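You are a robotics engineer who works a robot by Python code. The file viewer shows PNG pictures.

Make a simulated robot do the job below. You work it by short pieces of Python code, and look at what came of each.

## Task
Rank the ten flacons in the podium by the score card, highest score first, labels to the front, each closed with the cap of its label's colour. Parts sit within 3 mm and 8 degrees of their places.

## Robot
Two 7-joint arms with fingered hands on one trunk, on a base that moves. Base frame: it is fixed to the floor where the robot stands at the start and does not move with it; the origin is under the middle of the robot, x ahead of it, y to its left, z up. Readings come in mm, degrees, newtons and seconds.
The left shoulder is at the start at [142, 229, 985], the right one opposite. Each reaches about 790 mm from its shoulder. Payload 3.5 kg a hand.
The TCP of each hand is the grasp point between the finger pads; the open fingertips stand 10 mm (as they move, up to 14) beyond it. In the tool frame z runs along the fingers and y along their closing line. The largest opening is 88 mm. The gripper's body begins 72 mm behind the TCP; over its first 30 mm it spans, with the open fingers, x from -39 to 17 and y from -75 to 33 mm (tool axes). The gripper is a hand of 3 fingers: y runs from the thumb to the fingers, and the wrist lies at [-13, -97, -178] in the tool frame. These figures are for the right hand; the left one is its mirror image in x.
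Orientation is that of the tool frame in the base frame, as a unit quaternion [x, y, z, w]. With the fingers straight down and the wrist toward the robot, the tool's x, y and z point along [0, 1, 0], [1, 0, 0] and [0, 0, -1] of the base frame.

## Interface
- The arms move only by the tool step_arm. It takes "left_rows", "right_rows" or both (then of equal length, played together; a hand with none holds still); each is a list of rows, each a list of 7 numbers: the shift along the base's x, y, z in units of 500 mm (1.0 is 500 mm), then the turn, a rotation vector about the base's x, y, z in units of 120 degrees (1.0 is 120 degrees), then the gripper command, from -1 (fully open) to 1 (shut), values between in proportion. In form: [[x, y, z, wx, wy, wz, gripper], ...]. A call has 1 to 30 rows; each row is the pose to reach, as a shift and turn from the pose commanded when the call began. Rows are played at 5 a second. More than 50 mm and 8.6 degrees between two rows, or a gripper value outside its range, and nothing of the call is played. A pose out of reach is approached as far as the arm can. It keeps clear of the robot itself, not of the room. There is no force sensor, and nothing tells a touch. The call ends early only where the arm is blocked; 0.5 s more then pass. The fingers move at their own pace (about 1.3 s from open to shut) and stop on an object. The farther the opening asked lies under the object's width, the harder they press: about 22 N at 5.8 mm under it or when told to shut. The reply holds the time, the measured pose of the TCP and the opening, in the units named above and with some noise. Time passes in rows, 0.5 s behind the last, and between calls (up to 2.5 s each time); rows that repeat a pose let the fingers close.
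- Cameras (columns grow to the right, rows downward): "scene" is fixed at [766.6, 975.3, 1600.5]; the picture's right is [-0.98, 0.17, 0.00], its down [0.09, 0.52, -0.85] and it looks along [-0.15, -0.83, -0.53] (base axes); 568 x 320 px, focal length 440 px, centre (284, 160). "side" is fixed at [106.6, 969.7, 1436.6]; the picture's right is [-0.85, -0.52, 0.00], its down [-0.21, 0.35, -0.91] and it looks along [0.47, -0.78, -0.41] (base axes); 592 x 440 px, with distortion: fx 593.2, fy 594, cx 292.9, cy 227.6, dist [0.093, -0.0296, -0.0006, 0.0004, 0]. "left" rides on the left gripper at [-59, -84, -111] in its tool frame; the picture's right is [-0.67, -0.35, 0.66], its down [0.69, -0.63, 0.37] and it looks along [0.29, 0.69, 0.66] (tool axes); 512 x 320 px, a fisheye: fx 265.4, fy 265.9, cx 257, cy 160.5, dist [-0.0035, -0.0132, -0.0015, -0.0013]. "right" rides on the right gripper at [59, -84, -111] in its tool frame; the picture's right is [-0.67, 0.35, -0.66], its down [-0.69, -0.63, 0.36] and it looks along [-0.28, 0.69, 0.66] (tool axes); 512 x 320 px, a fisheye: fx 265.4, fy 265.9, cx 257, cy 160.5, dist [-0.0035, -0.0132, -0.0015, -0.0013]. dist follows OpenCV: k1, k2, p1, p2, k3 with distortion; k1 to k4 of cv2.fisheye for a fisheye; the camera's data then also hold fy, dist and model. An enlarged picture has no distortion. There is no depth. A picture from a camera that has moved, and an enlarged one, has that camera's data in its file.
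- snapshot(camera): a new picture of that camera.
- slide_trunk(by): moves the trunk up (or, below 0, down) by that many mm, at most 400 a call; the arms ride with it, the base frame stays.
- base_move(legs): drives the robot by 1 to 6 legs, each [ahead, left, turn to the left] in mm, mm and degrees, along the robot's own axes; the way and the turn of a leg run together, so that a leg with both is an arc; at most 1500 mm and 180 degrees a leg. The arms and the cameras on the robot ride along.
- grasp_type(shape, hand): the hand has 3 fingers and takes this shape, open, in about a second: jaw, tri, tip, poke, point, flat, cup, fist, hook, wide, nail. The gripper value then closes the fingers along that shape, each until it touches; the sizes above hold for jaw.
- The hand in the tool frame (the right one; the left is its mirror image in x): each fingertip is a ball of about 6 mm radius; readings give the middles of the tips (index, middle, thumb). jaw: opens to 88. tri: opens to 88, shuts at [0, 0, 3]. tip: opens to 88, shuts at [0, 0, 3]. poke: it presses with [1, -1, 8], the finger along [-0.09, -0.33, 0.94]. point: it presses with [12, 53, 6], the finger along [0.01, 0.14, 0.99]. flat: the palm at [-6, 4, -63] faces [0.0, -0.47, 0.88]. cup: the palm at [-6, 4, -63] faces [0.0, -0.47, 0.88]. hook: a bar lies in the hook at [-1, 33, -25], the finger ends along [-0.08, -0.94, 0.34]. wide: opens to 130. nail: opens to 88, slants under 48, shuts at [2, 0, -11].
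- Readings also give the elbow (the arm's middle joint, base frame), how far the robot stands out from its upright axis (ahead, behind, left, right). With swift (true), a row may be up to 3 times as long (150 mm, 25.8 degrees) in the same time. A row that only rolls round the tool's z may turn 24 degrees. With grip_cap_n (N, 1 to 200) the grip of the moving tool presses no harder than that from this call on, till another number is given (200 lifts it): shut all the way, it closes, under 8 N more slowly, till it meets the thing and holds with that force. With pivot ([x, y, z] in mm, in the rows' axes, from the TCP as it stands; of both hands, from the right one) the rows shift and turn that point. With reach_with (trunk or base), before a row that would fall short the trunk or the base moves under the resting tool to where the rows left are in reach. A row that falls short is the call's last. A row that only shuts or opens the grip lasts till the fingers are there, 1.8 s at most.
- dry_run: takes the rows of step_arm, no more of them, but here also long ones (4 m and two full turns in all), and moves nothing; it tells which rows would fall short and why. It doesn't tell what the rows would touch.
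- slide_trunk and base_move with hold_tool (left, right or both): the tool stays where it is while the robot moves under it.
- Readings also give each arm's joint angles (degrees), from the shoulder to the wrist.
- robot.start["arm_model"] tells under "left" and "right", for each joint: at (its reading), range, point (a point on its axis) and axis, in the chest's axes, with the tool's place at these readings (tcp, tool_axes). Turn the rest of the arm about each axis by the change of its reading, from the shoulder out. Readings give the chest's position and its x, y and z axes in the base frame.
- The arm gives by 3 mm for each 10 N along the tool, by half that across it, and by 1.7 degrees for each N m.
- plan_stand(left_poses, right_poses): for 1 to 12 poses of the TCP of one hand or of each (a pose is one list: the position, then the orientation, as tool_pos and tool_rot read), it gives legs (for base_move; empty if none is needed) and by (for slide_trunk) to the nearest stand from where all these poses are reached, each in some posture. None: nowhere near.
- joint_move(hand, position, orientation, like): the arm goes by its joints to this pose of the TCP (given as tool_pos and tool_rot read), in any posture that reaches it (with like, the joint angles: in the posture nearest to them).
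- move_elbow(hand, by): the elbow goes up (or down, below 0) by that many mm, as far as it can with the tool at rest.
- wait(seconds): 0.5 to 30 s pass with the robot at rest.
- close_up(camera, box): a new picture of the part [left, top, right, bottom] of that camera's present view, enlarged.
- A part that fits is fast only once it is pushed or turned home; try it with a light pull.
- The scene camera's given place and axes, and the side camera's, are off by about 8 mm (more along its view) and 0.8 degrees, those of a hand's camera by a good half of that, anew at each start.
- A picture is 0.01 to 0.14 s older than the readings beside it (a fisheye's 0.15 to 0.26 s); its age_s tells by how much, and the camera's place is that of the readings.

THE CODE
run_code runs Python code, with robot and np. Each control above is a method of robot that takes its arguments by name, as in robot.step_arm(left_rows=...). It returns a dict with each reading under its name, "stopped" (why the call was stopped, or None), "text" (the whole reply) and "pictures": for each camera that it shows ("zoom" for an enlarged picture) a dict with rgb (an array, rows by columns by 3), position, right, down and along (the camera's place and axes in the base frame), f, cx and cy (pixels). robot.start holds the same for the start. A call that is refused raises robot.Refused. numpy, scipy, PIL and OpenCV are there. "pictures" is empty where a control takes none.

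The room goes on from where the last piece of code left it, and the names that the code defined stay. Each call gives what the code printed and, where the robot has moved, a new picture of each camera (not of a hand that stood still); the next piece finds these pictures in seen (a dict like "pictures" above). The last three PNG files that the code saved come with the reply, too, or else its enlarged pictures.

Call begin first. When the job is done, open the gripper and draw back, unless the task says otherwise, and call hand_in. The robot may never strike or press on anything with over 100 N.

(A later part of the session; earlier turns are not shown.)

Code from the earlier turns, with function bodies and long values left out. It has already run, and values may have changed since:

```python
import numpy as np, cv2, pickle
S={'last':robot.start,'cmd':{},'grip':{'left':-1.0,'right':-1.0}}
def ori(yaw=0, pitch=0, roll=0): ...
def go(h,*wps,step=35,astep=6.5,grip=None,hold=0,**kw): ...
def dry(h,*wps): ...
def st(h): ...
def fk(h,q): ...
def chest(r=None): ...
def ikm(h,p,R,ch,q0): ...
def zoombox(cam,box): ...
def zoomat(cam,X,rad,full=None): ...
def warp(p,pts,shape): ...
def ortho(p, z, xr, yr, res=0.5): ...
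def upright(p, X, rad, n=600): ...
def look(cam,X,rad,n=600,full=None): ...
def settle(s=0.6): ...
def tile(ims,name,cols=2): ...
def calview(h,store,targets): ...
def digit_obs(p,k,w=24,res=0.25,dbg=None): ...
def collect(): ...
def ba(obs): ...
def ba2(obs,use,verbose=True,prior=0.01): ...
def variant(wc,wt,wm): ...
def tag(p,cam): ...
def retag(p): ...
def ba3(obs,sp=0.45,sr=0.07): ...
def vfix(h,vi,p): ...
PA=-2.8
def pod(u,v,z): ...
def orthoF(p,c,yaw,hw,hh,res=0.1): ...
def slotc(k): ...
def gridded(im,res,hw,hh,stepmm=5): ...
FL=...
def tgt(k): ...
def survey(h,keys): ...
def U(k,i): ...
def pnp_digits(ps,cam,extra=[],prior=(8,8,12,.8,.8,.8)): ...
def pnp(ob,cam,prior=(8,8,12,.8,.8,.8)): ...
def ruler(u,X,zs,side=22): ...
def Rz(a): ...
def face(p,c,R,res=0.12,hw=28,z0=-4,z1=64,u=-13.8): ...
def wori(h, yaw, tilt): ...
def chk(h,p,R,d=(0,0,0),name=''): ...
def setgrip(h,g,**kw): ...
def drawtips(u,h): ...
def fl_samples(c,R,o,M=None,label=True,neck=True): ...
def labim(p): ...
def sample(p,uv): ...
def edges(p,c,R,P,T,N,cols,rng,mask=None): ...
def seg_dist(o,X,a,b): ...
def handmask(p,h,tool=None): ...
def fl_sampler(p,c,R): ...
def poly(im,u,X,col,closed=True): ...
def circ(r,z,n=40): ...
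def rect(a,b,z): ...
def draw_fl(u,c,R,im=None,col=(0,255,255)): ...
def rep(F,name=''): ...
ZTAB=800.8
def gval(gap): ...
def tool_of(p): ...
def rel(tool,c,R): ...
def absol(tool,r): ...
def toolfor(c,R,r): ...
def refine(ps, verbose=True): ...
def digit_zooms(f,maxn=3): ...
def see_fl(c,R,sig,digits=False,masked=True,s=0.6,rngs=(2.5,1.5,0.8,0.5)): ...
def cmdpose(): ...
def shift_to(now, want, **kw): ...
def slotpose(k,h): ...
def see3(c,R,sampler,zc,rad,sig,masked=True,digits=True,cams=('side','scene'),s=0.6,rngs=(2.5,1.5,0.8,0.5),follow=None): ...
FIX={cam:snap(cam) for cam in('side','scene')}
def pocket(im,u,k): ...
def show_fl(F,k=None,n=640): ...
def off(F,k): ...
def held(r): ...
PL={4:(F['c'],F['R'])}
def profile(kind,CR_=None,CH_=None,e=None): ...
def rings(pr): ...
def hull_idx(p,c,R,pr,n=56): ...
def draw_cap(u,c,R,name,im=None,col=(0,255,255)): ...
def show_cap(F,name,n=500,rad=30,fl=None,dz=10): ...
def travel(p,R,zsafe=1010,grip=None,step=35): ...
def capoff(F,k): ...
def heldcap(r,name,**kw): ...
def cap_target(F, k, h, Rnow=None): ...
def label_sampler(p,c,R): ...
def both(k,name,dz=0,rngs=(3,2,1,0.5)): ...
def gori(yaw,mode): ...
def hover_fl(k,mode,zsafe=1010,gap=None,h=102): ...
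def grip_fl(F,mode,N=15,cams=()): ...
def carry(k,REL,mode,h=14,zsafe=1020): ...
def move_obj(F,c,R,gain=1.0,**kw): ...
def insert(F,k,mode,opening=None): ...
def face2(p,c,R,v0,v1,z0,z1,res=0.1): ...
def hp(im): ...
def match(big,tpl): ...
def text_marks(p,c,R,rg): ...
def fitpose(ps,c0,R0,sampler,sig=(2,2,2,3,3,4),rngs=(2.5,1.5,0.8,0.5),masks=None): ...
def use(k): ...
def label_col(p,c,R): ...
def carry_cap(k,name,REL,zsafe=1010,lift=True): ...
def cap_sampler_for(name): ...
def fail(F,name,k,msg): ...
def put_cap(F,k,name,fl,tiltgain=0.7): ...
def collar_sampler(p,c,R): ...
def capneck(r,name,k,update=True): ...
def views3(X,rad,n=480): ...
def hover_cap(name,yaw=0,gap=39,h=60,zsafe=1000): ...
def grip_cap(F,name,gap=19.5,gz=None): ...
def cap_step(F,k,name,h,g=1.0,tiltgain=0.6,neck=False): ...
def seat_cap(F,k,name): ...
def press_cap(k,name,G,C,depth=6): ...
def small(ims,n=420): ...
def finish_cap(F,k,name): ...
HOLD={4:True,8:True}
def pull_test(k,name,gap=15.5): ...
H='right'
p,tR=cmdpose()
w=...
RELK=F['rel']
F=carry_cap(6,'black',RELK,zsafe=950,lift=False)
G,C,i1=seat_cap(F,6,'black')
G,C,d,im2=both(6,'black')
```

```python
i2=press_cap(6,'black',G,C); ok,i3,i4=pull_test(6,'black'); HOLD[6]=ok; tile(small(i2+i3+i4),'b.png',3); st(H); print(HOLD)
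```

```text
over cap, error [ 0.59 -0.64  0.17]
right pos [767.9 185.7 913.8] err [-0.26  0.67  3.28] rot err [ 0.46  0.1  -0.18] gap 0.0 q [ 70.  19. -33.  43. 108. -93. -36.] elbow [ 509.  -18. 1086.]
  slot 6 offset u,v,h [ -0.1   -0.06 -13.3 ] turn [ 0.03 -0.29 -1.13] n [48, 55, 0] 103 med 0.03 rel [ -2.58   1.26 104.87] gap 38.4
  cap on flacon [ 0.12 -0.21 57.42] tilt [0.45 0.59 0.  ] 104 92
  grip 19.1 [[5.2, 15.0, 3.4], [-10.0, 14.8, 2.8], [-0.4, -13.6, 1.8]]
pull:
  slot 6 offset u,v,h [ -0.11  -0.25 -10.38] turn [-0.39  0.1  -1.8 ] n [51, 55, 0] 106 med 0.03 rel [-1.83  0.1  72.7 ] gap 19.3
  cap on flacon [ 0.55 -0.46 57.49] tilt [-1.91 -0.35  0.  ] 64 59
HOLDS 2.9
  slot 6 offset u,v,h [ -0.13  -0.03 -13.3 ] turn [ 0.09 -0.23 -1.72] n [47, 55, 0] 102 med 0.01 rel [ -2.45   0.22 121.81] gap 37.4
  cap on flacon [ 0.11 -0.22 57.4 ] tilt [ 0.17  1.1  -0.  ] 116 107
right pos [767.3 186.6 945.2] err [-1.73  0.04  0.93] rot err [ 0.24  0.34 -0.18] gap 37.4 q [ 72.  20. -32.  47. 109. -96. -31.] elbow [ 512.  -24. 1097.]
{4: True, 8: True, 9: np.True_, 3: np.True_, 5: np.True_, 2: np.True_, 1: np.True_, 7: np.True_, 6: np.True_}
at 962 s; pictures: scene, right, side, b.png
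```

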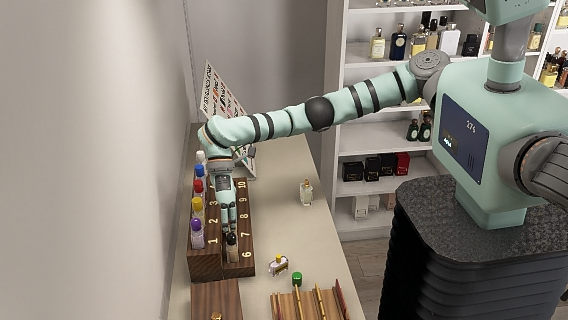

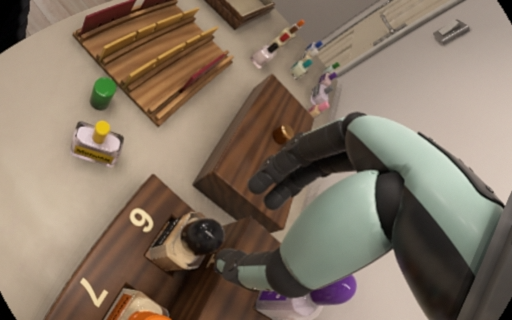

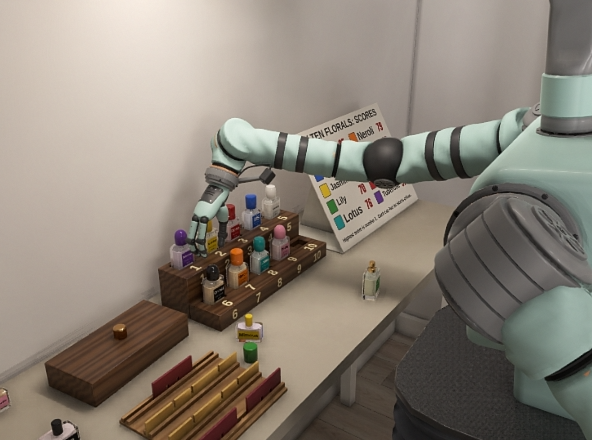

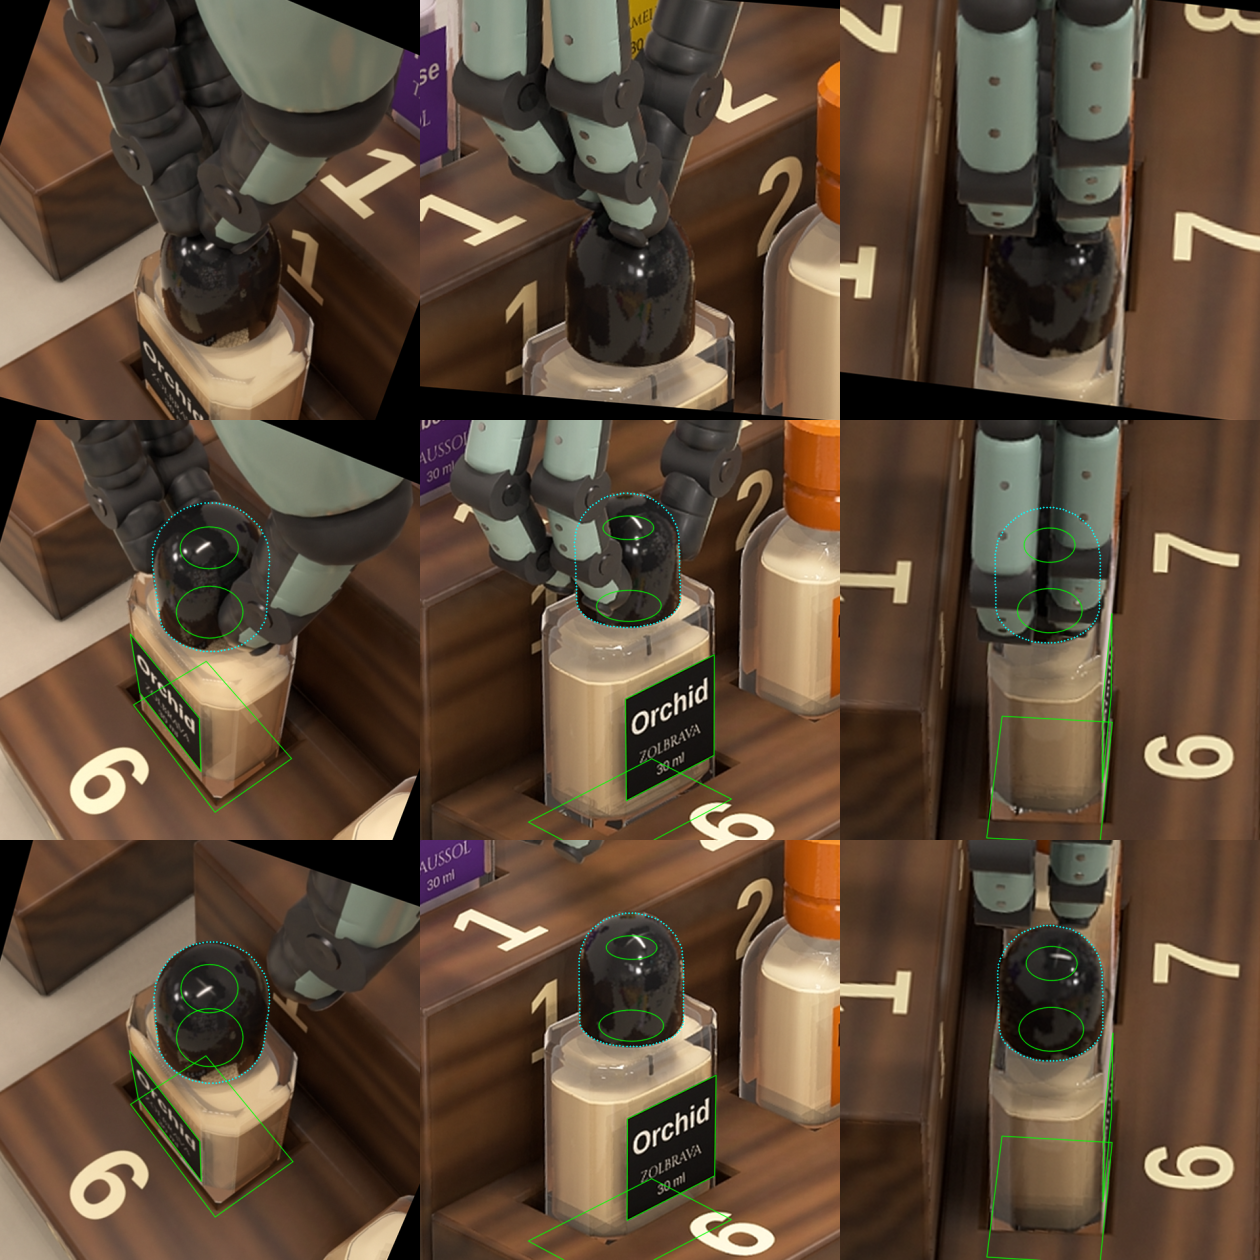

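```python
qc=np.array(S['last']['right_joint angles'],float); ch=chest(); print(ch[0], S['last']['robot x, y, heading'])
def cardclear(p,R,verbose=False):
    A=np.array([672,-179,805.]); B=np.array([820,-189,1064.]); u=(B-A)/np.linalg.norm(B-A); v=np.array([-0.067,-1,0.]); v-=u*(u@v); v/=np.linalg.norm(v); n=np.cross(u,v)
    pts=[]
    for h in np.linspace(72,102,4):
        for x in np.linspace(-39,17,8):
            for y in np.linspace(-75,33,12): pts.append((x,y,-h,0))
    for h in np.linspace(-9,72,8):
        for x in (-24,0,20):
            for y in (-50,-25,0,25,50): pts.append((x,y,-h,0))
    for t in np.linspace(0,1,6): pts.append(tuple(np.array([-11,-45,-118])*(1-t)+np.array([-13,-97,-178])*t)+(36+12*t,))
    pts.append((59,-84,-111,25)); pts=np.array(pts); P=p+R.apply(pts[:,:3])-A
    a=np.clip(P@u,0,np.linalg.norm(B-A)); b=np.clip(P@v,0,380); d=np.linalg.norm(P-a[:,None]*u-b[:,None]*v,axis=1)-pts[:,3]
    i=d.argmin(); return round(d[i],1),pts[i]
for th in (25,30,35,40):
    R=wori('right',PA,th); p=slotc(10)+[-3,0,-13+39]
    q,e,m=ikm(H,p,R,ch,qc); print('slot',th,cardclear(p,R),q.round(),round(e,1),round(m))
    for dx in (0,-60):
      for z in (840,930):
        R=wori('right',9.5,th); q,e,m=ikm(H,np.array([534,-38.4,z]),R,(ch[0]+[dx,0,0],ch[1]),np.array([20,60,-10,110,110,-90,-20.])); print('    pick',dx,z,q.round(),round(e,1),round(m))
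for ps in (40,45,50,55,60):
    p=slotc(10)+[0,0,-13+57+20]; q,e,m=ikm(H,p,ori(ps),ch,qc); print('cap',ps,cardclear(p,ori(ps)),q.round(),round(e,1),round(m))
```

```text
[ 166.3  235.5 1185.2] [161.5, 235.7, 0.2]
slot 25 (np.float64(2.1), array([-39., -75., -72.,   0.])) [ 39.  37.   1.  63. 100. -96. -72.] 0.0 60
    pick 0 840 [  2.  58. -11. 116. 107. -71. -69.] 0.0 28
    pick 0 930 [  4.  68.  -3. 124. 117. -74. -58.] 0.0 20
    pick -60 840 [ 13.  51. -12. 104. 108. -80. -68.] 0.0 40
    pick -60 930 [ 18.  62. -10. 112. 118. -82. -57.] 0.0 32
slot 30 (np.float64(6.2), array([-39., -75., -72.,   0.])) [ 36.  36.   3.  67.  99. -91. -76.] 0.0 59
    pick 0 840 [ -2.  56.  -8. 117. 105. -68. -74.] 0.0 27
    pick 0 930 [ -0.  66.  -1. 126. 114. -71. -63.] 0.0 18
    pick -60 840 [  9.  49.  -9. 106. 106. -77. -73.] 0.0 38
    pick -60 930 [ 14.  60.  -6. 114. 114. -78. -61.] 0.0 30
slot 35 (np.float64(11.9), array([-39., -75., -72.,   0.])) [ 32.  36.   4.  71.  97. -86. -81.] 0.0 59
    pick 0 840 [ -6.  52.  -5. 118. 103. -66. -80.] 0.0 26
    pick 0 930 [ -4.  64.   2. 127. 111. -67. -68.] 0.0 17
    pick -60 840 [  6.  46.  -6. 107. 104. -75. -79.] 0.0 37
    pick -60 930 [ 10.  59.  -3. 116. 111. -75. -66.] 0.0 28
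slot 40 (np.float64(17.4), array([-39., -75., -72.,   0.])) [ 30.  34.   7.  74.  95. -83. -85.] 0.0 57
    pick 0 840 [ -9.  47.  -1. 119. 101. -67. -86.] 0.0 25
    pick 0 930 [ -7.  61.   5. 129. 108. -64. -73.] 0.0 15
    pick -60 840 [  3.  43.  -2. 108. 102. -73. -84.] 0.0 36
    pick -60 930 [  7.  56.  -1. 118. 109. -72. -71.] 0.0 26
cap 40 (np.float64(25.2), array([-24.  , -50.  ,  -2.57,   0.  ])) [ 42.  45. -10.  70.  93. -86. -11.] 0.0 68
cap 45 (np.float64(23.7), array([-24.  , -50.  , -14.14,   0.  ])) [ 43.  43.  -9.  67.  96. -90. -16.] 0.0 65
cap 50 (np.float64(19.9), array([-39.  , -55.36, -72.  ,   0.  ])) [ 45.  42.  -7.  63.  98. -94. -21.] 0.0 61
cap 55 (np.float64(15.7), array([-39.  , -55.36, -72.  ,   0.  ])) [ 47.  41.  -6.  60. 100. -97. -26.] 0.0 58
cap 60 (np.float64(11.2), array([-39.  , -65.18, -72.  ,   0.  ])) [  49.   40.   -5.   56.  102. -101.  -31.] 0.0 54
at 962 s; pictures: none, as the robot has not moved
```

```python
TH=36; R10=wori('right',PA,TH); p10=slotc(10)+Rz(PA).apply([-3,0,26])
p,tR=cmdpose(); w=[(np.r_[p[:2],960],tR,20),(np.array([670,120,960.]),tR,30),(np.array([660,-90,945.]),R10,30),(p10+[0,0,75],R10,20),(p10+[0,0,40],R10,10)]
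print(dry(H,*w)); go(H,*w,grip=gval(42)); st(H); settle()
X=np.array([745,-170,950.])
tile([look('scene',X,130,700,FIX['scene']),look('side',X,130,700,FIX['side'])],'a.png',2)
```

```text
every row is in reach
right fingertips at the last pose, as now bent (base frame): [[749.0, -81.0, 898.0], [762.0, -82.0, 906.0], [750.0, -131.0, 901.0]]
right pos [ 750.5 -107.1  904.3] err [-0.64 -0.02  1.4 ] rot err [ 0.34  0.1  -0.1 ] gap 40.9 q [ 32.  43.  -2.  78. 103. -83. -75.] elbow [ 369. -195. 1001.]
at 968 s; pictures: scene, right, side, a.png
```

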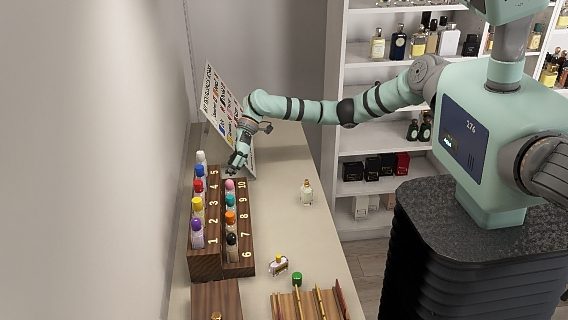

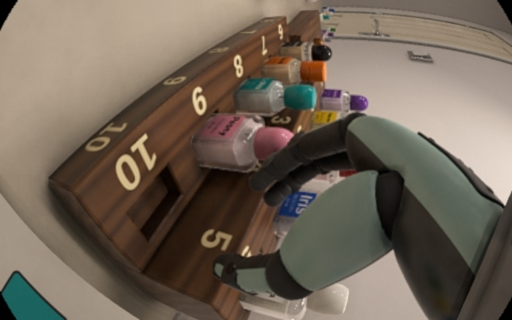

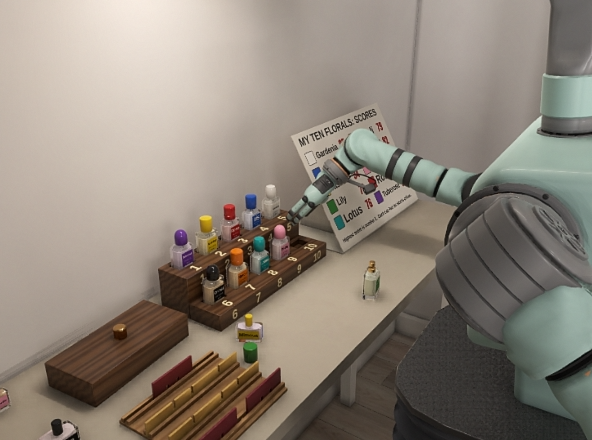

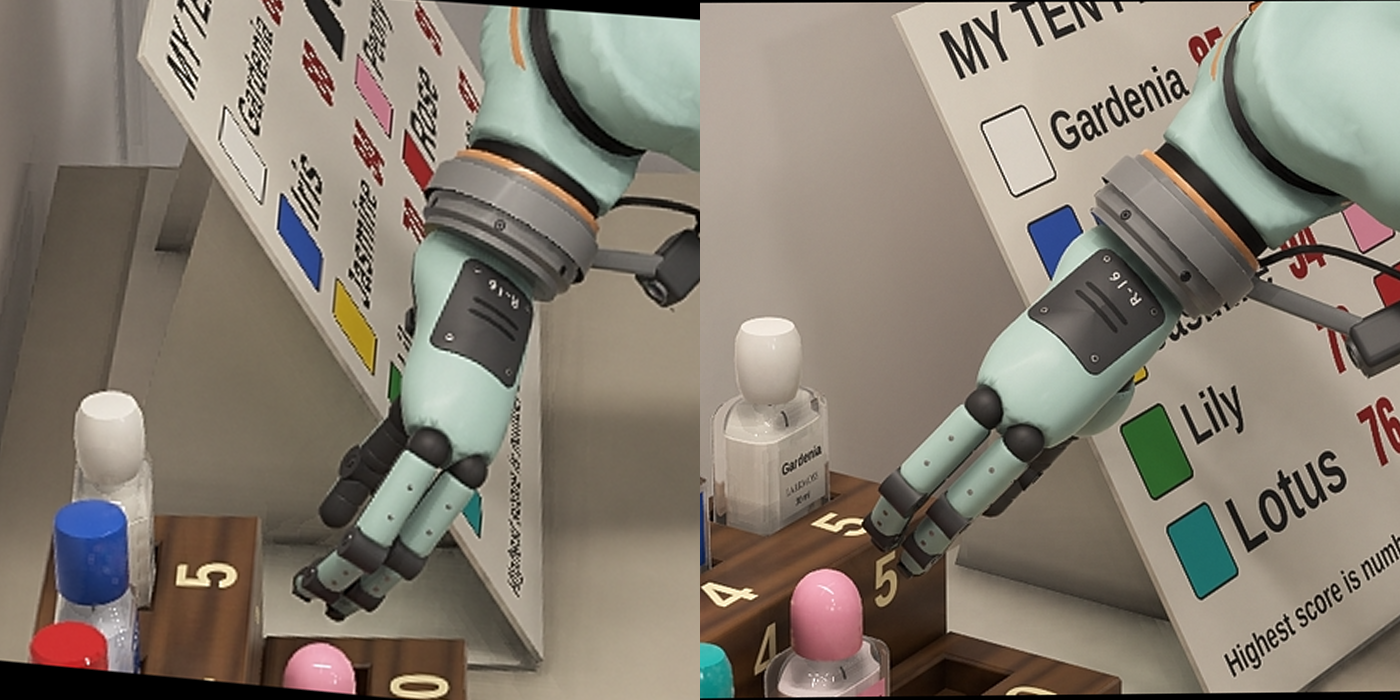

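```python
import cv2
def cardview():
    return np.array(look('side',np.array([815,-195,1050.]),35,400,FIX['side']))
def shift(a,b):
    ga=cv2.cvtColor(np.asarray(a)[...,:3],cv2.COLOR_RGB2GRAY).astype(np.float32); gb=cv2.cvtColor(np.asarray(b)[...,:3],cv2.COLOR_RGB2GRAY).astype(np.float32)
    s,r=cv2.phaseCorrelate(ga,gb,cv2.createHanningWindow(ga.shape[::-1],cv2.CV_32F)); return np.round(np.array(s)*70/400,2),round(r,2)
CV0=cardview()
for h in (28,16,6,0):
    go(H,(p10+[0,0,h],R10,4)); st(H); print(h,'card shift mm',shift(CV0,cardview()))
tile([look('scene',X,130,700,FIX['scene']),look('side',X,130,700,FIX['side'])],'a.png',2)
```

```text
right pos [ 749.5 -106.6  890.1] err [-1.64  0.48 -0.8 ] rot err [ 0.34  0.1  -0.1 ] gap 40.9 q [ 32.  42.  -2.  76. 102. -82. -77.] elbow [ 366. -189. 1000.]
Traceback (most recent call last):
  File "code118", line 9, in <module>
    go(H,(p10+[0,0,h],R10,4)); st(H); print(h,'card shift mm',shift(CV0,cardview()))
                                                              ~~~~~^^^^^^^^^^^^^^^^
  File "code118", line 5, in shift
    ga=cv2.cvtColor(np.asarray(a)[...,:3],cv2.COLOR_RGB2GRAY).astype(np.float32); gb=cv2.cvtColor(np.asarray(b)[...,:3],cv2.COLOR_RGB2GRAY).astype(np.float32)
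                    ~~~~~~~~~~~~~^^^^^^^^
IndexError: too many indices for array: array is 0-dimensional, but 1 were indexed
at 969 s; pictures: scene, right, side, 2318_zoom.png, 2320_zoom.png
```

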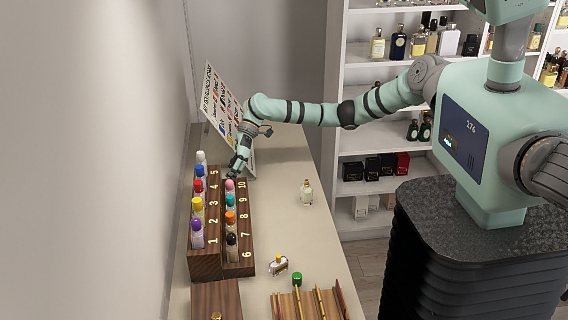

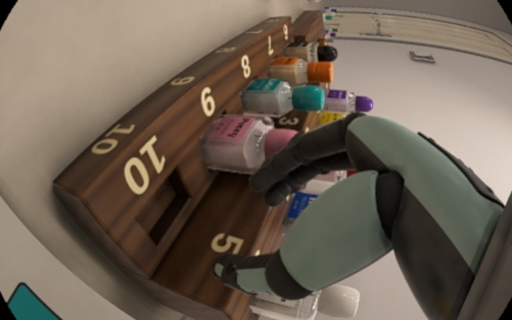

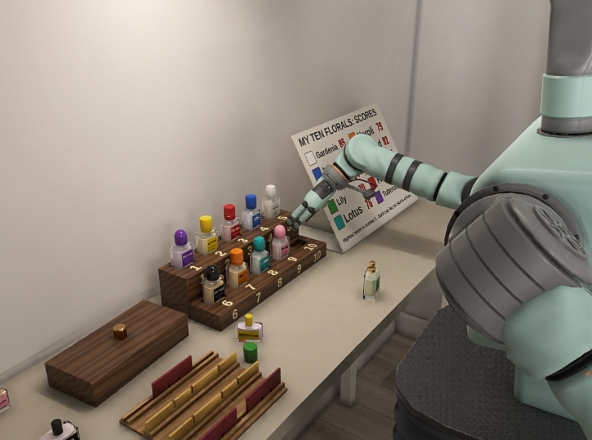

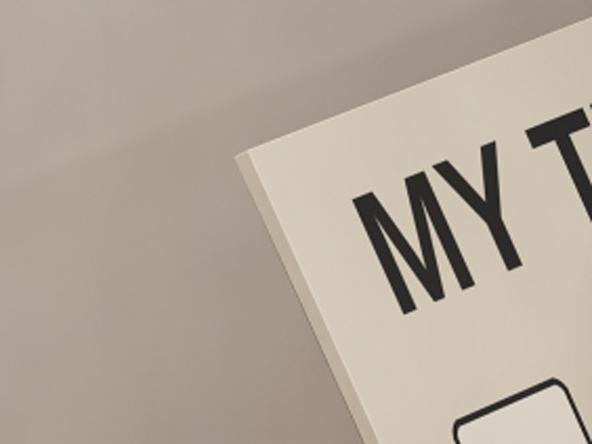

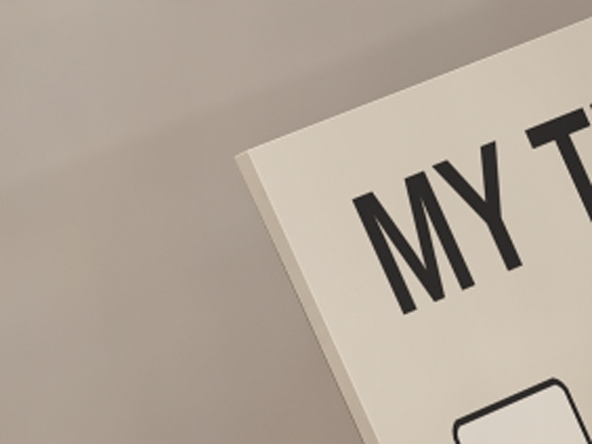

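```python
c0=CV0.item(); print(type(c0), list(c0.keys()) if hasattr(c0,'keys') else dir(c0))
def rgbof(z): return z['rgb'] if isinstance(z,dict) else z.rgb
CV0=rgbof(c0)
def cardview(): return rgbof(look('side',np.array([815,-195,1050.]),35,400,FIX['side']))
for h in (16,6,0):
    go(H,(p10+[0,0,h],R10,4)); st(H); print(h,'card shift mm',shift(CV0,cardview()))
tile([look('scene',X,130,700,FIX['scene']),look('side',X,130,700,FIX['side'])],'a.png',2)
```

```text
<class 'dict'> ['rgb', 'position', 'right', 'down', 'along', 'f', 'cx', 'cy', 'src']
right pos [ 750.3 -105.8  879.6] err [-0.84  1.28  0.7 ] rot err [ 0.34  0.1  -0.1 ] gap 40.9 q [ 32.  41.  -2.  75. 101. -81. -78.] elbow [ 366. -187.  994.]
16 card shift mm (array([ 0., -0.]), 0.98)
right pos [ 750.4 -106.6  869.1] err [-0.74  0.48  0.2 ] rot err [ 0.34  0.1  -0.1 ] gap 40.9 q [ 31.  40.  -2.  74. 101. -80. -80.] elbow [ 366. -182.  992.]
6 card shift mm (array([-0.,  0.]), 0.98)
right pos [ 750.2 -105.8  863.9] err [-0.94  1.28  1.  ] rot err [ 0.2   0.1  -0.03] gap 40.9 q [ 31.  40.  -2.  73. 101. -80. -81.] elbow [ 364. -183.  992.]
0 card shift mm (array([-0., -0.]), 0.97)
at 971 s; pictures: scene, right, side, a.png
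```

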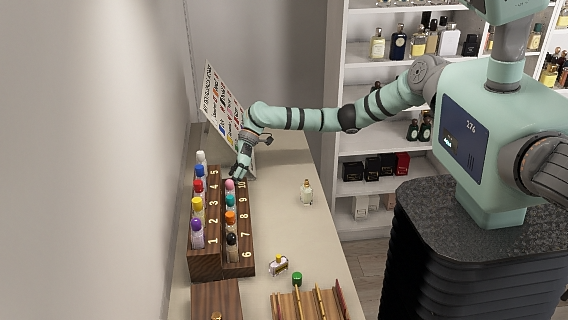

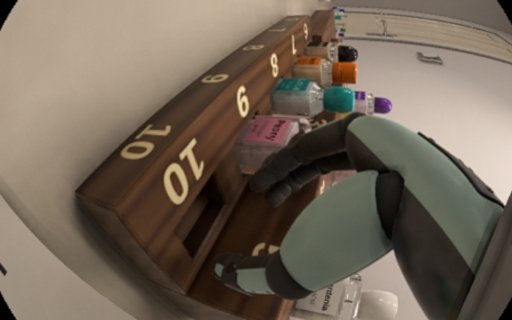

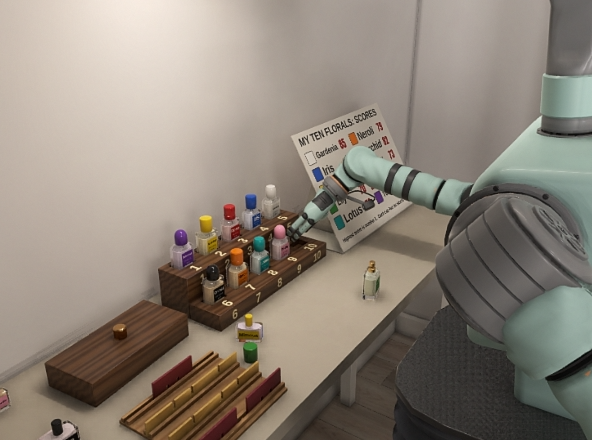

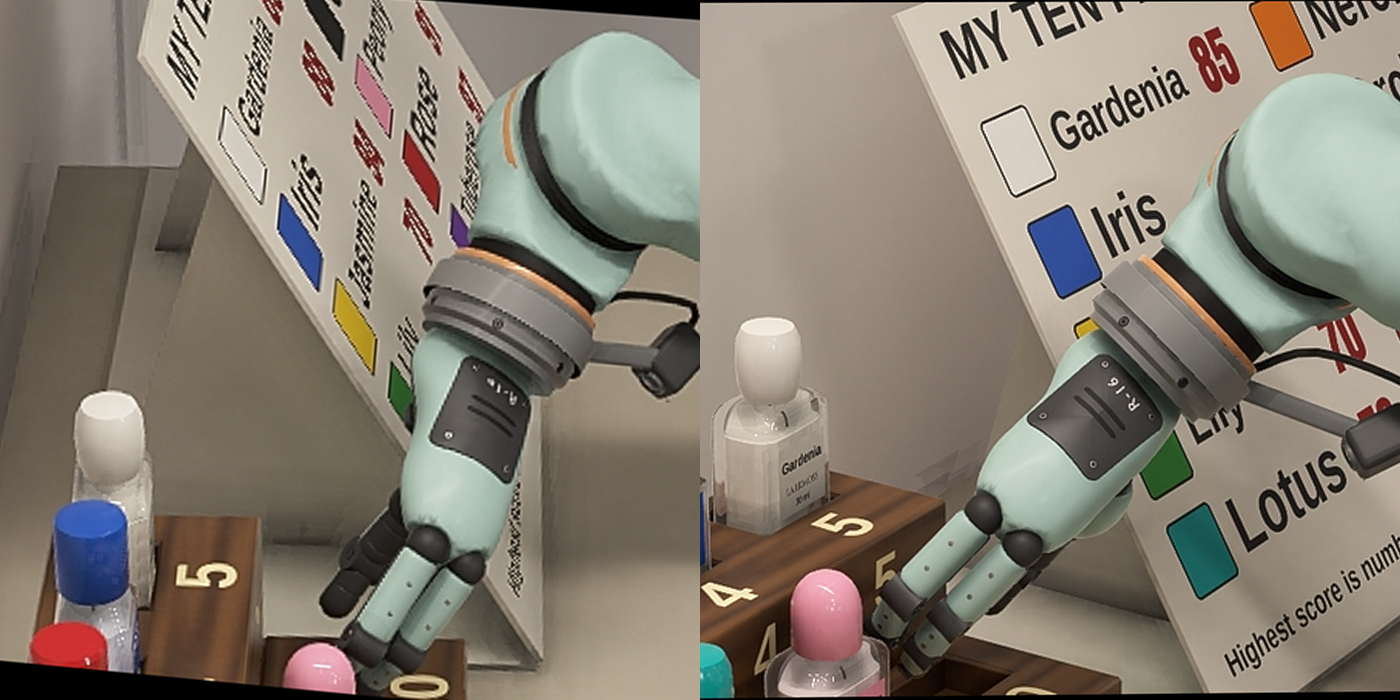

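```python
use('lily'); cL=np.r_[FL['lily'][:2],ZTAB]; RL=Rz(FL['lily'][2]); tRL=wori('right',FL['lily'][2],TH)
w=[(p10+[0,0,30],R10,8),(p10+[0,0,75],R10,15),(np.array([660,-90,940.]),R10,30),(cL+RL.apply([-3.2,0,130]),tRL,30),(cL+RL.apply([-3.2,0,102]),tRL,15)]
print(dry(H,*w)); go(H,*w[:3]); go(H,*w[3:],grip=gval(54)); st(H)
F=see3(cL,RL,fl_sampler,42,48,(2,2,0.5,.1,.1,2),digits=False,cams=()); rep(F,'lily'); print(F['R'].inv().apply(F['tool'][0]-F['c'])); tile(show_fl(F),'a.png',3)
```

```text
every row is in reach
right fingertips at the last pose, as now bent (base frame): [[526.0, -12.0, 898.0], [538.0, -10.0, 905.0], [539.0, -66.0, 901.0]]
right pos [532.1 -39.5 903.4] err [-1.44 -0.54  0.6 ] rot err [ 0.19  0.27 -0.17] gap 52.7 q [ -5.  47.   8. 126. 107. -84. -66.] elbow [ 189. -229.  981.]
lily c [536.04 -35.59 800.96] yaw/tilt [ 9.57  0.02 -0.02] x [-0.17  2.91  0.16 -0.02  0.02  0.05] n 90 90 med 0.02
[ -4.44  -3.13 101.04]
at 977 s; pictures: scene, right, side, a.png
```

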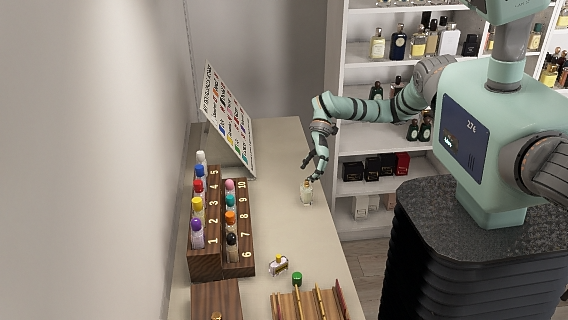

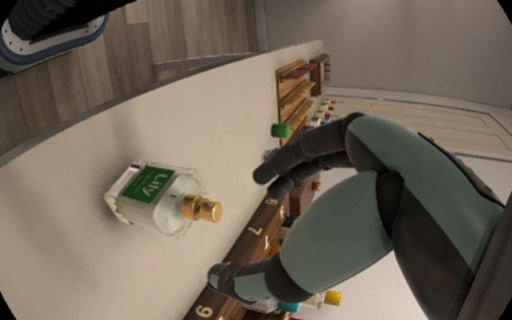

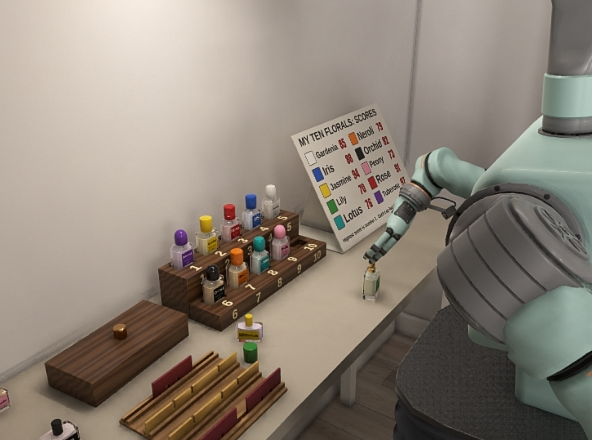

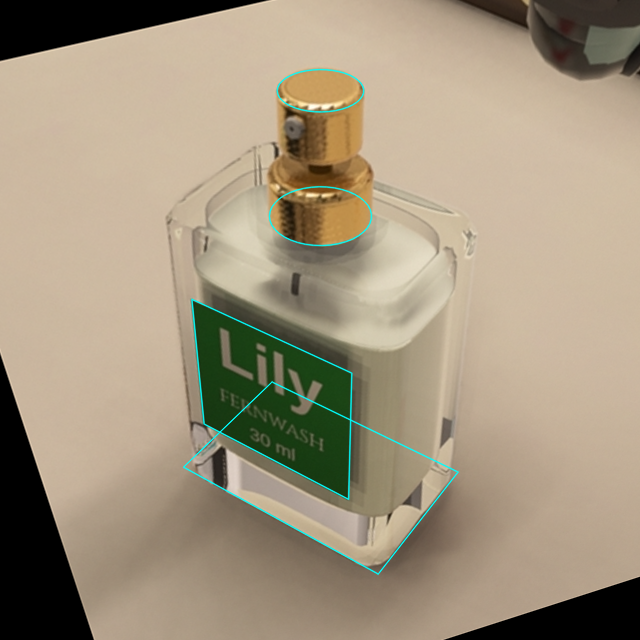

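```python
OFFL=np.array([-3.2,0.3,38.5])
def toolin(F): return F['R'].inv().apply(F['tool'][0]-F['c'])
p,tR=cmdpose(); d=F['R'].apply(OFFL-toolin(F)); go(H,(p+np.r_[d[:2],-8],tR,8),(p+d,tR,12))
for it in range(3):
    F=see3(F['c'],F['R'],fl_sampler,42,48,(1,1,0.7,.1,.1,0.5),digits=False,cams=()); e=OFFL-toolin(F); print('tool in flacon',toolin(F),F['per'],F['inl'])
    if np.abs(e).max()<1.0 or np.abs(e).max()>4 or it==2: break
    p,tR=cmdpose(); go(H,(p+0.75*F['R'].apply(e),tR))
tile(show_fl(F)+[look('scene',F['c']+[0,0,50],55,640,FIX['scene']),look('side',F['c']+[0,0,50],55,640,FIX['side'])],'a.png',3); st(H)
```

```text
tool in flacon [-3.12  1.22 39.3 ] [65] 64
right pos [533.1 -34.  840.9] err [-1.07  1.39  0.64] rot err [ 0.12  0.27 -0.31] gap 52.7 q [ -6.  39.   4. 120. 101. -82. -76.] elbow [ 179. -197.  953.]
at 980 s; pictures: scene, right, side, a.png
```

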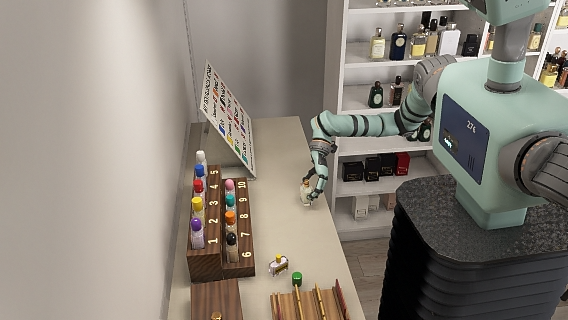

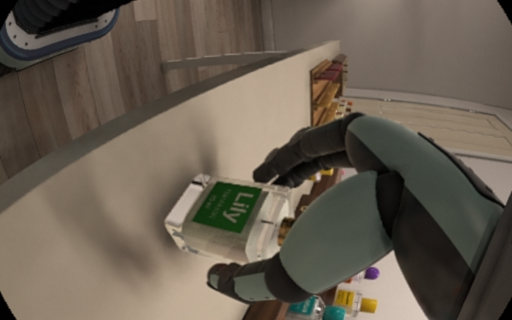

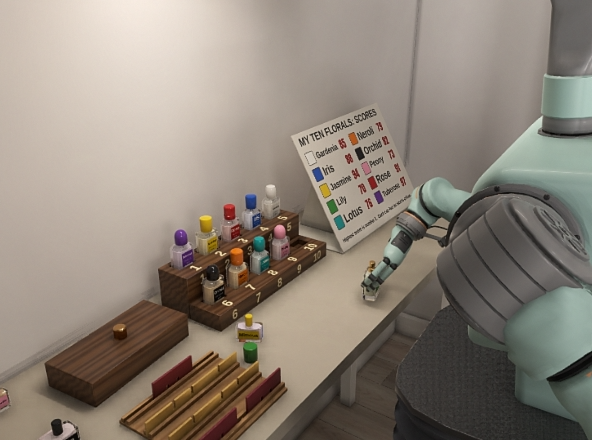

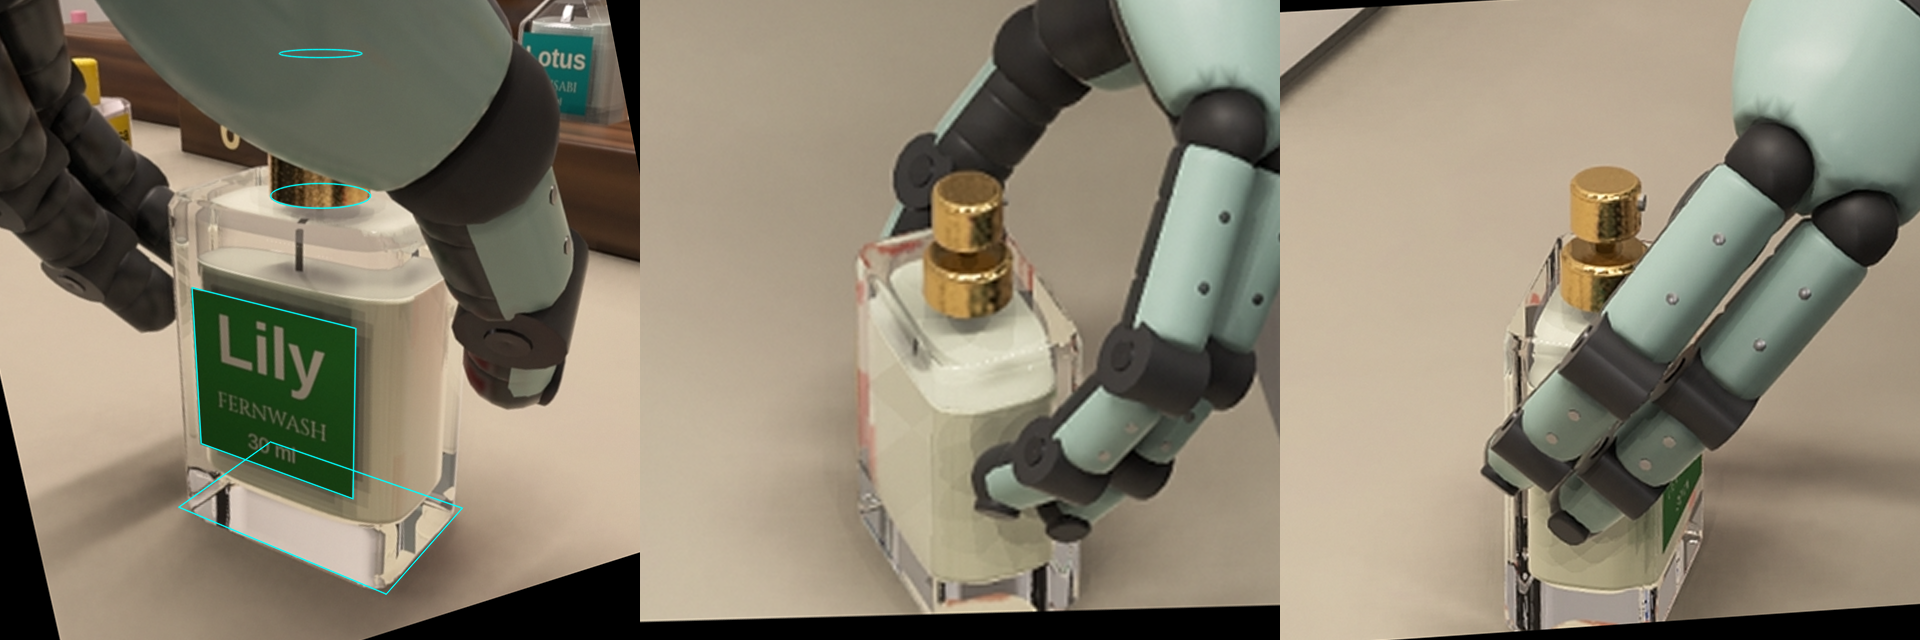

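```python
setgrip(H,gval(48)); setgrip(H,1.0,grip_cap_n=15)
F=see3(F['c'],F['R'],fl_sampler,42,48,(1.2,1.2,0.7,1,1,2),digits=False,cams=()); rep(F,' held'); print(toolin(F),'gap',S['last'][H+'_finger_gap'],S['last'][H+'_fingertips']); a=show_fl(F)
p,tR=cmdpose(); go(H,(p+[0,0,8],tR,4)); settle()
F=see3(None,None,fl_sampler,42,48,(1.2,1.2,1.2,2,2,2),digits=False,cams=(),follow=F['rel']); rep(F,' lifted'); print(toolin(F),'gap',S['last'][H+'_finger_gap'])
tile(a+show_fl(F)+[look('scene',F['c']+[0,0,45],55,640,FIX['scene'])],'a.png',3); st(H)
```

```text
held c [536.31 -36.   801.72] yaw/tilt [ 8.78 -0.04  0.04] x [-0.26 -0.02 -0.01  0.05 -0.09 -0.62] n 64 64 med 0.02
[-2.81  1.24 39.2 ] gap 35.1 [[5.4, 23.1, 3.0], [-9.5, 23.6, 2.7], [0.2, -24.6, 1.8]]
 lifted c [535.66 -35.04 808.46] yaw/tilt [8.8  0.24 0.02] x [-0.26 -0.13 -0.07 -0.08  0.22  0.05] n 64 64 med 0.01
[-2.7   1.32 39.27] gap 35.1
right pos [532.3 -33.5 847.2] err [-1.87  1.89 -1.06] rot err [ 0.08  0.37 -0.2 ] gap 35.1 q [ -6.  40.   4. 121. 101. -82. -75.] elbow [ 175. -202.  953.]
at 984 s; pictures: scene, right, side, a.png
```

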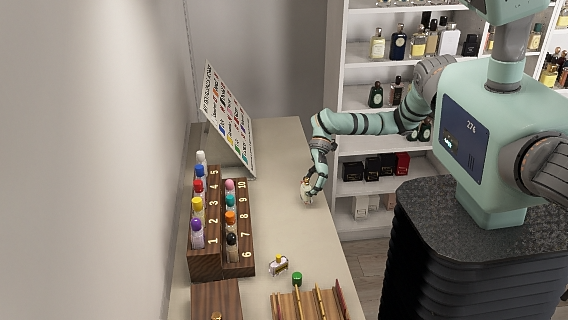

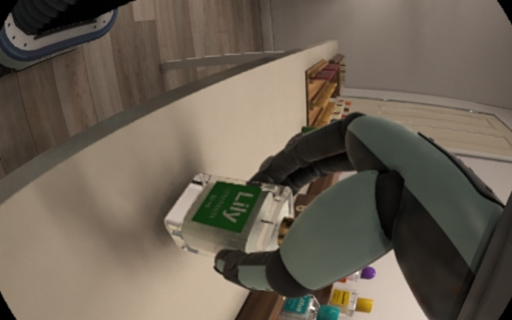

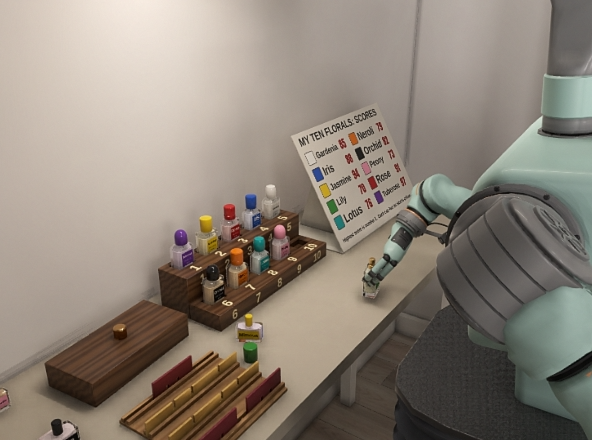

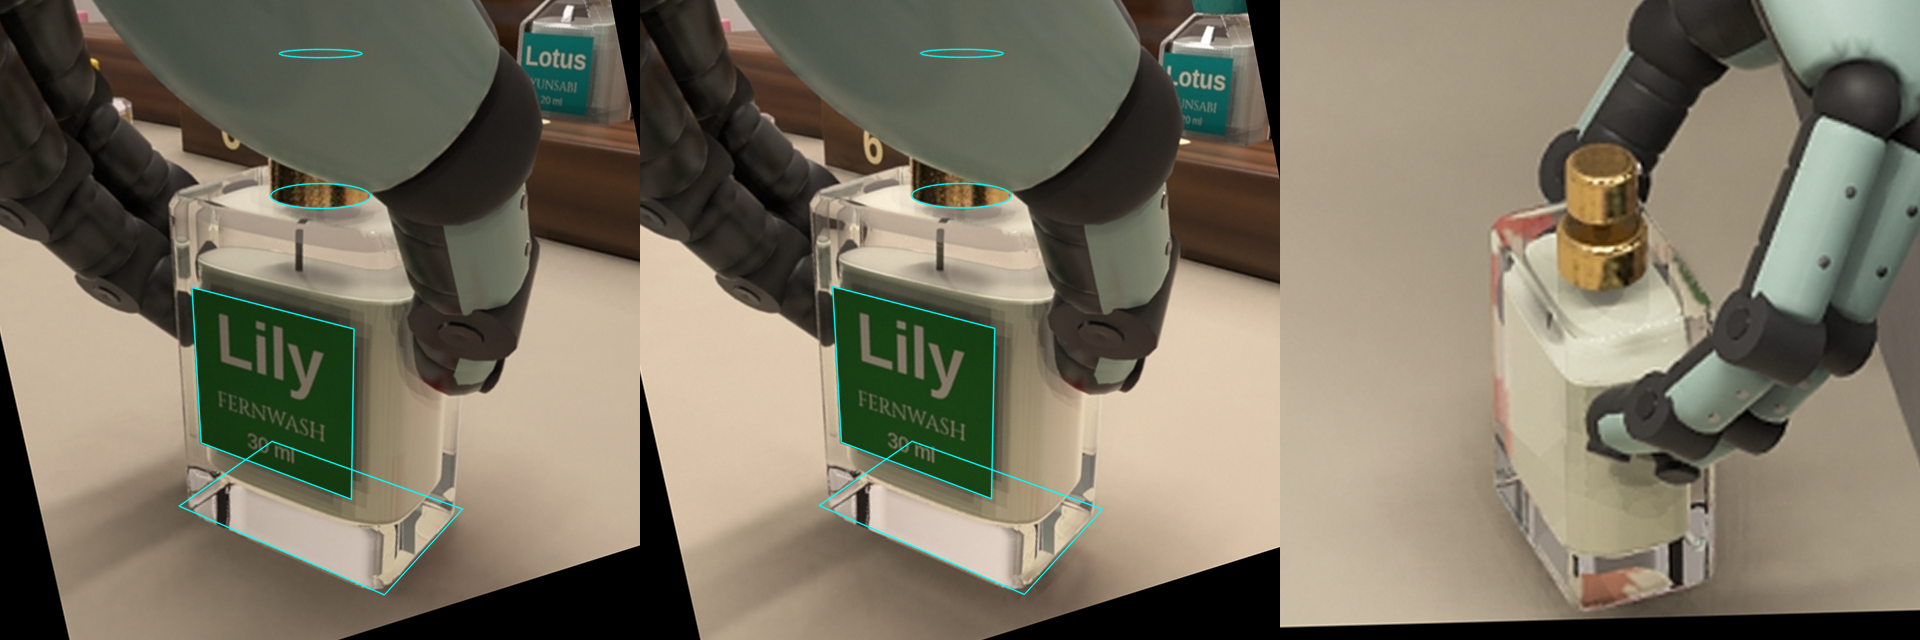

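```python
REL=F['rel']; tR=Rz(PA)*REL[1].inv(); print(np.degrees((tR*R10.inv()).as_rotvec())); tp=slotc(10)+[0,0,14]-tR.apply(REL[0]); print(tp,cardclear(tp-[0,0,28],tR))
p,R0=cmdpose(); w=[(p+[0,0,70],R0,15),(np.array([660,-95,925.]),tR,25),(tp+[0,0,35],tR,20),(tp,tR,10)]
print(dry(H,*w)); go(H,*w); st(H)
F=held(REL); off(F,10); F=held(F['rel']); off(F,10); print('tool by vision - reading',F['tool'][0]-S['last'][H+'_tool_pos']); tile(show_fl(F,10),'a.png',3)
```

```text
[0.13 0.13 0.46]
[ 751.5  -105.78  890.17] (np.float64(12.0), array([-39., -75., -72.,   0.]))
every row is in reach
right fingertips at the last pose, as now bent (base frame): [[749.0, -82.0, 885.0], [761.0, -82.0, 893.0], [751.0, -130.0, 889.0]]
right pos [ 750.9 -106.   890.7] err [-0.6  -0.22  0.53] rot err [ 0.3   0.33 -0.05] gap 34.6 q [ 32.  42.  -2.  76. 102. -83. -77.] elbow [ 369. -185.  999.]
  slot 10 offset u,v,h [-0.92  1.25 14.05] turn [0.43 0.53 0.33] n [65, 66, 34] 162 med 0.04 rel [20.89 -1.13 33.7 ] gap 34.6
  slot 10 offset u,v,h [-0.85  1.3  14.07] turn [0.47 0.41 0.37] n [65, 67, 34] 163 med 0.04 rel [20.82 -1.09 33.74] gap 34.6
tool by vision - reading [-0.16  0.96 -0.27]
at 990 s; pictures: scene, right, side, a.png
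```

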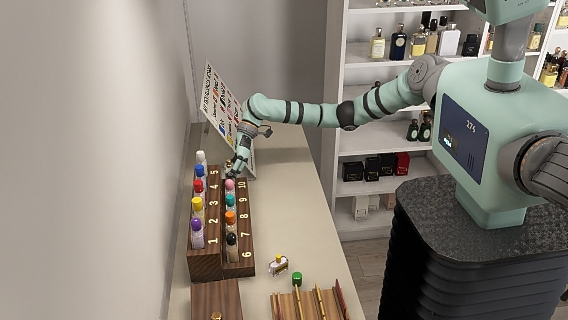

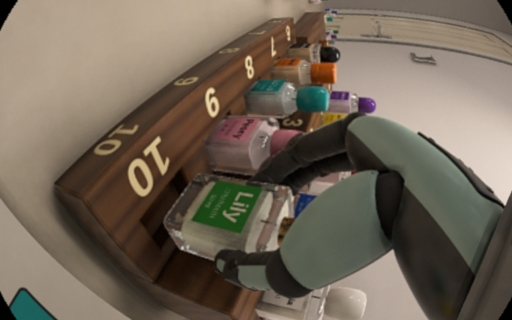

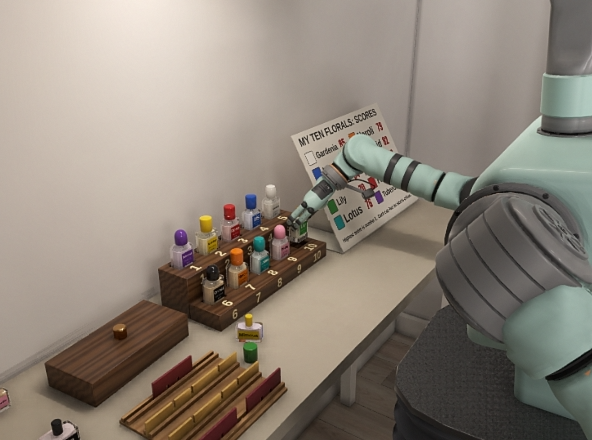

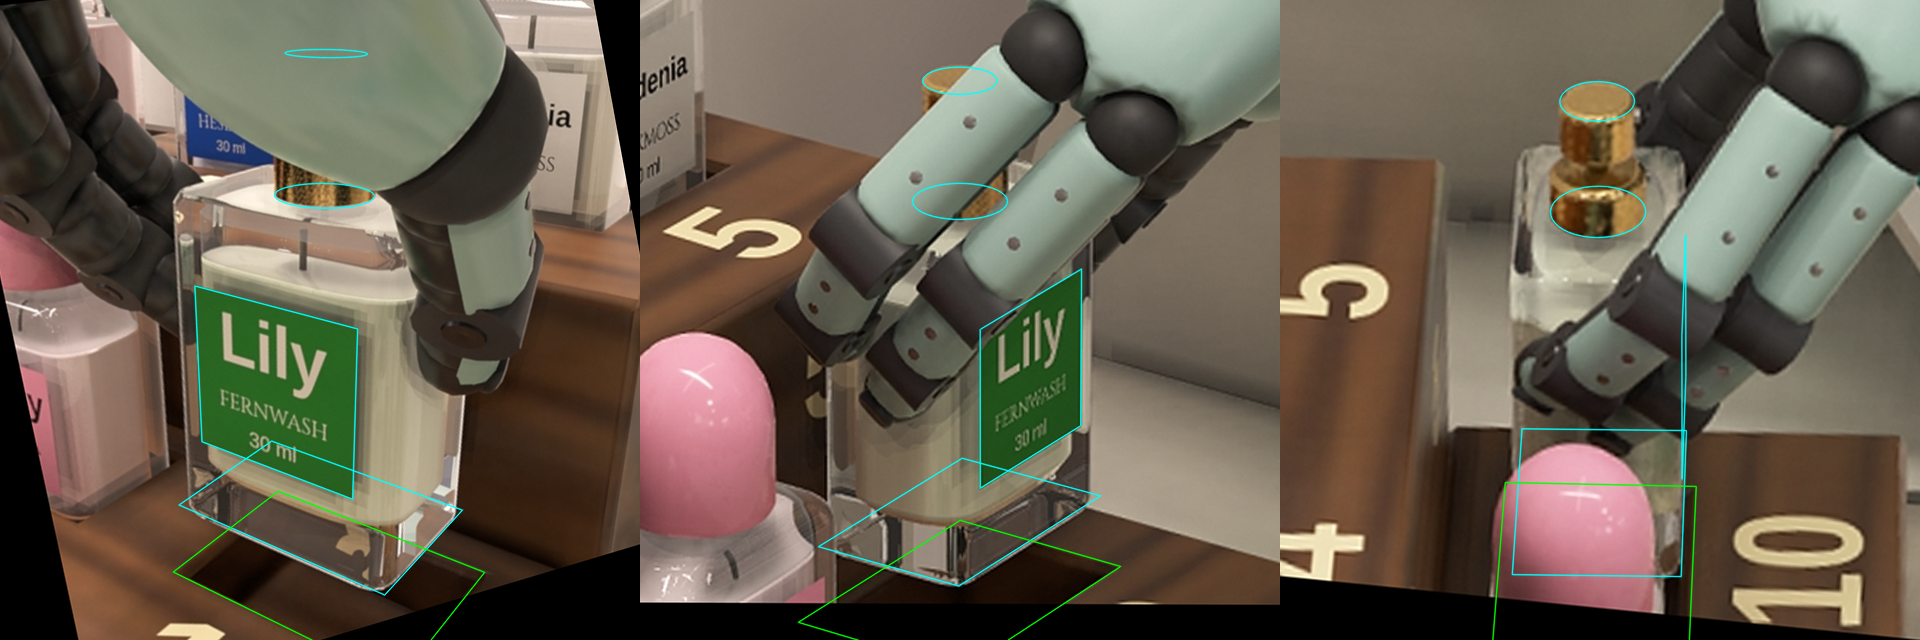

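```python
F=insert(F,10,'w',opening=48.5); st(H); print('card shift',shift(CV0,cardview()))
```

```text
slot 10 offset u,v,h [-0.53 -0.91  4.  ] turn [-0.6   0.24  0.7 ] n [64, 67, 34] 161 med 0.02 rel [20.43 -1.34 33.75] gap 34.4
  slot 10 offset u,v,h [0.57 0.19 3.  ] turn [-0.07 -0.04 -0.09] n [64, 64, 34] 158 med 0.03 rel [20.72 -1.43 33.48] gap 34.8
  slot 10 offset u,v,h [-0.3   1.06 -4.43] turn [ 0.1  -0.06 -0.06] n [64, 66, 34] 159 med 0.03 rel [20.68 -1.25 33.53] gap 34.8
  slot 10 offset u,v,h [  0.12   0.25 -13.24] turn [ 0.11 -0.25 -0.06] n [64, 65, 34] 159 med 0.03 rel [20.42 -1.19 33.66] gap 34.8
placed:
  slot 10 offset u,v,h [ -0.25   0.27 -13.29] turn [ 0.15  0.1  -0.48] n [90, 87, 26] 203 med 0.03 rel [63.22 -0.92 90.86] gap 49.4
right pos [ 752.2 -108.2  933.3] err [ 0.03 -1.21 -0.21] rot err [0.22 0.3  0.09] gap 49.4 q [ 34.  46.  -2.  80. 104. -85. -70.] elbow [ 372. -201. 1016.]
card shift (array([-0., -0.]), 0.98)
at 1000 s; pictures: scene, right, side, b.png
```

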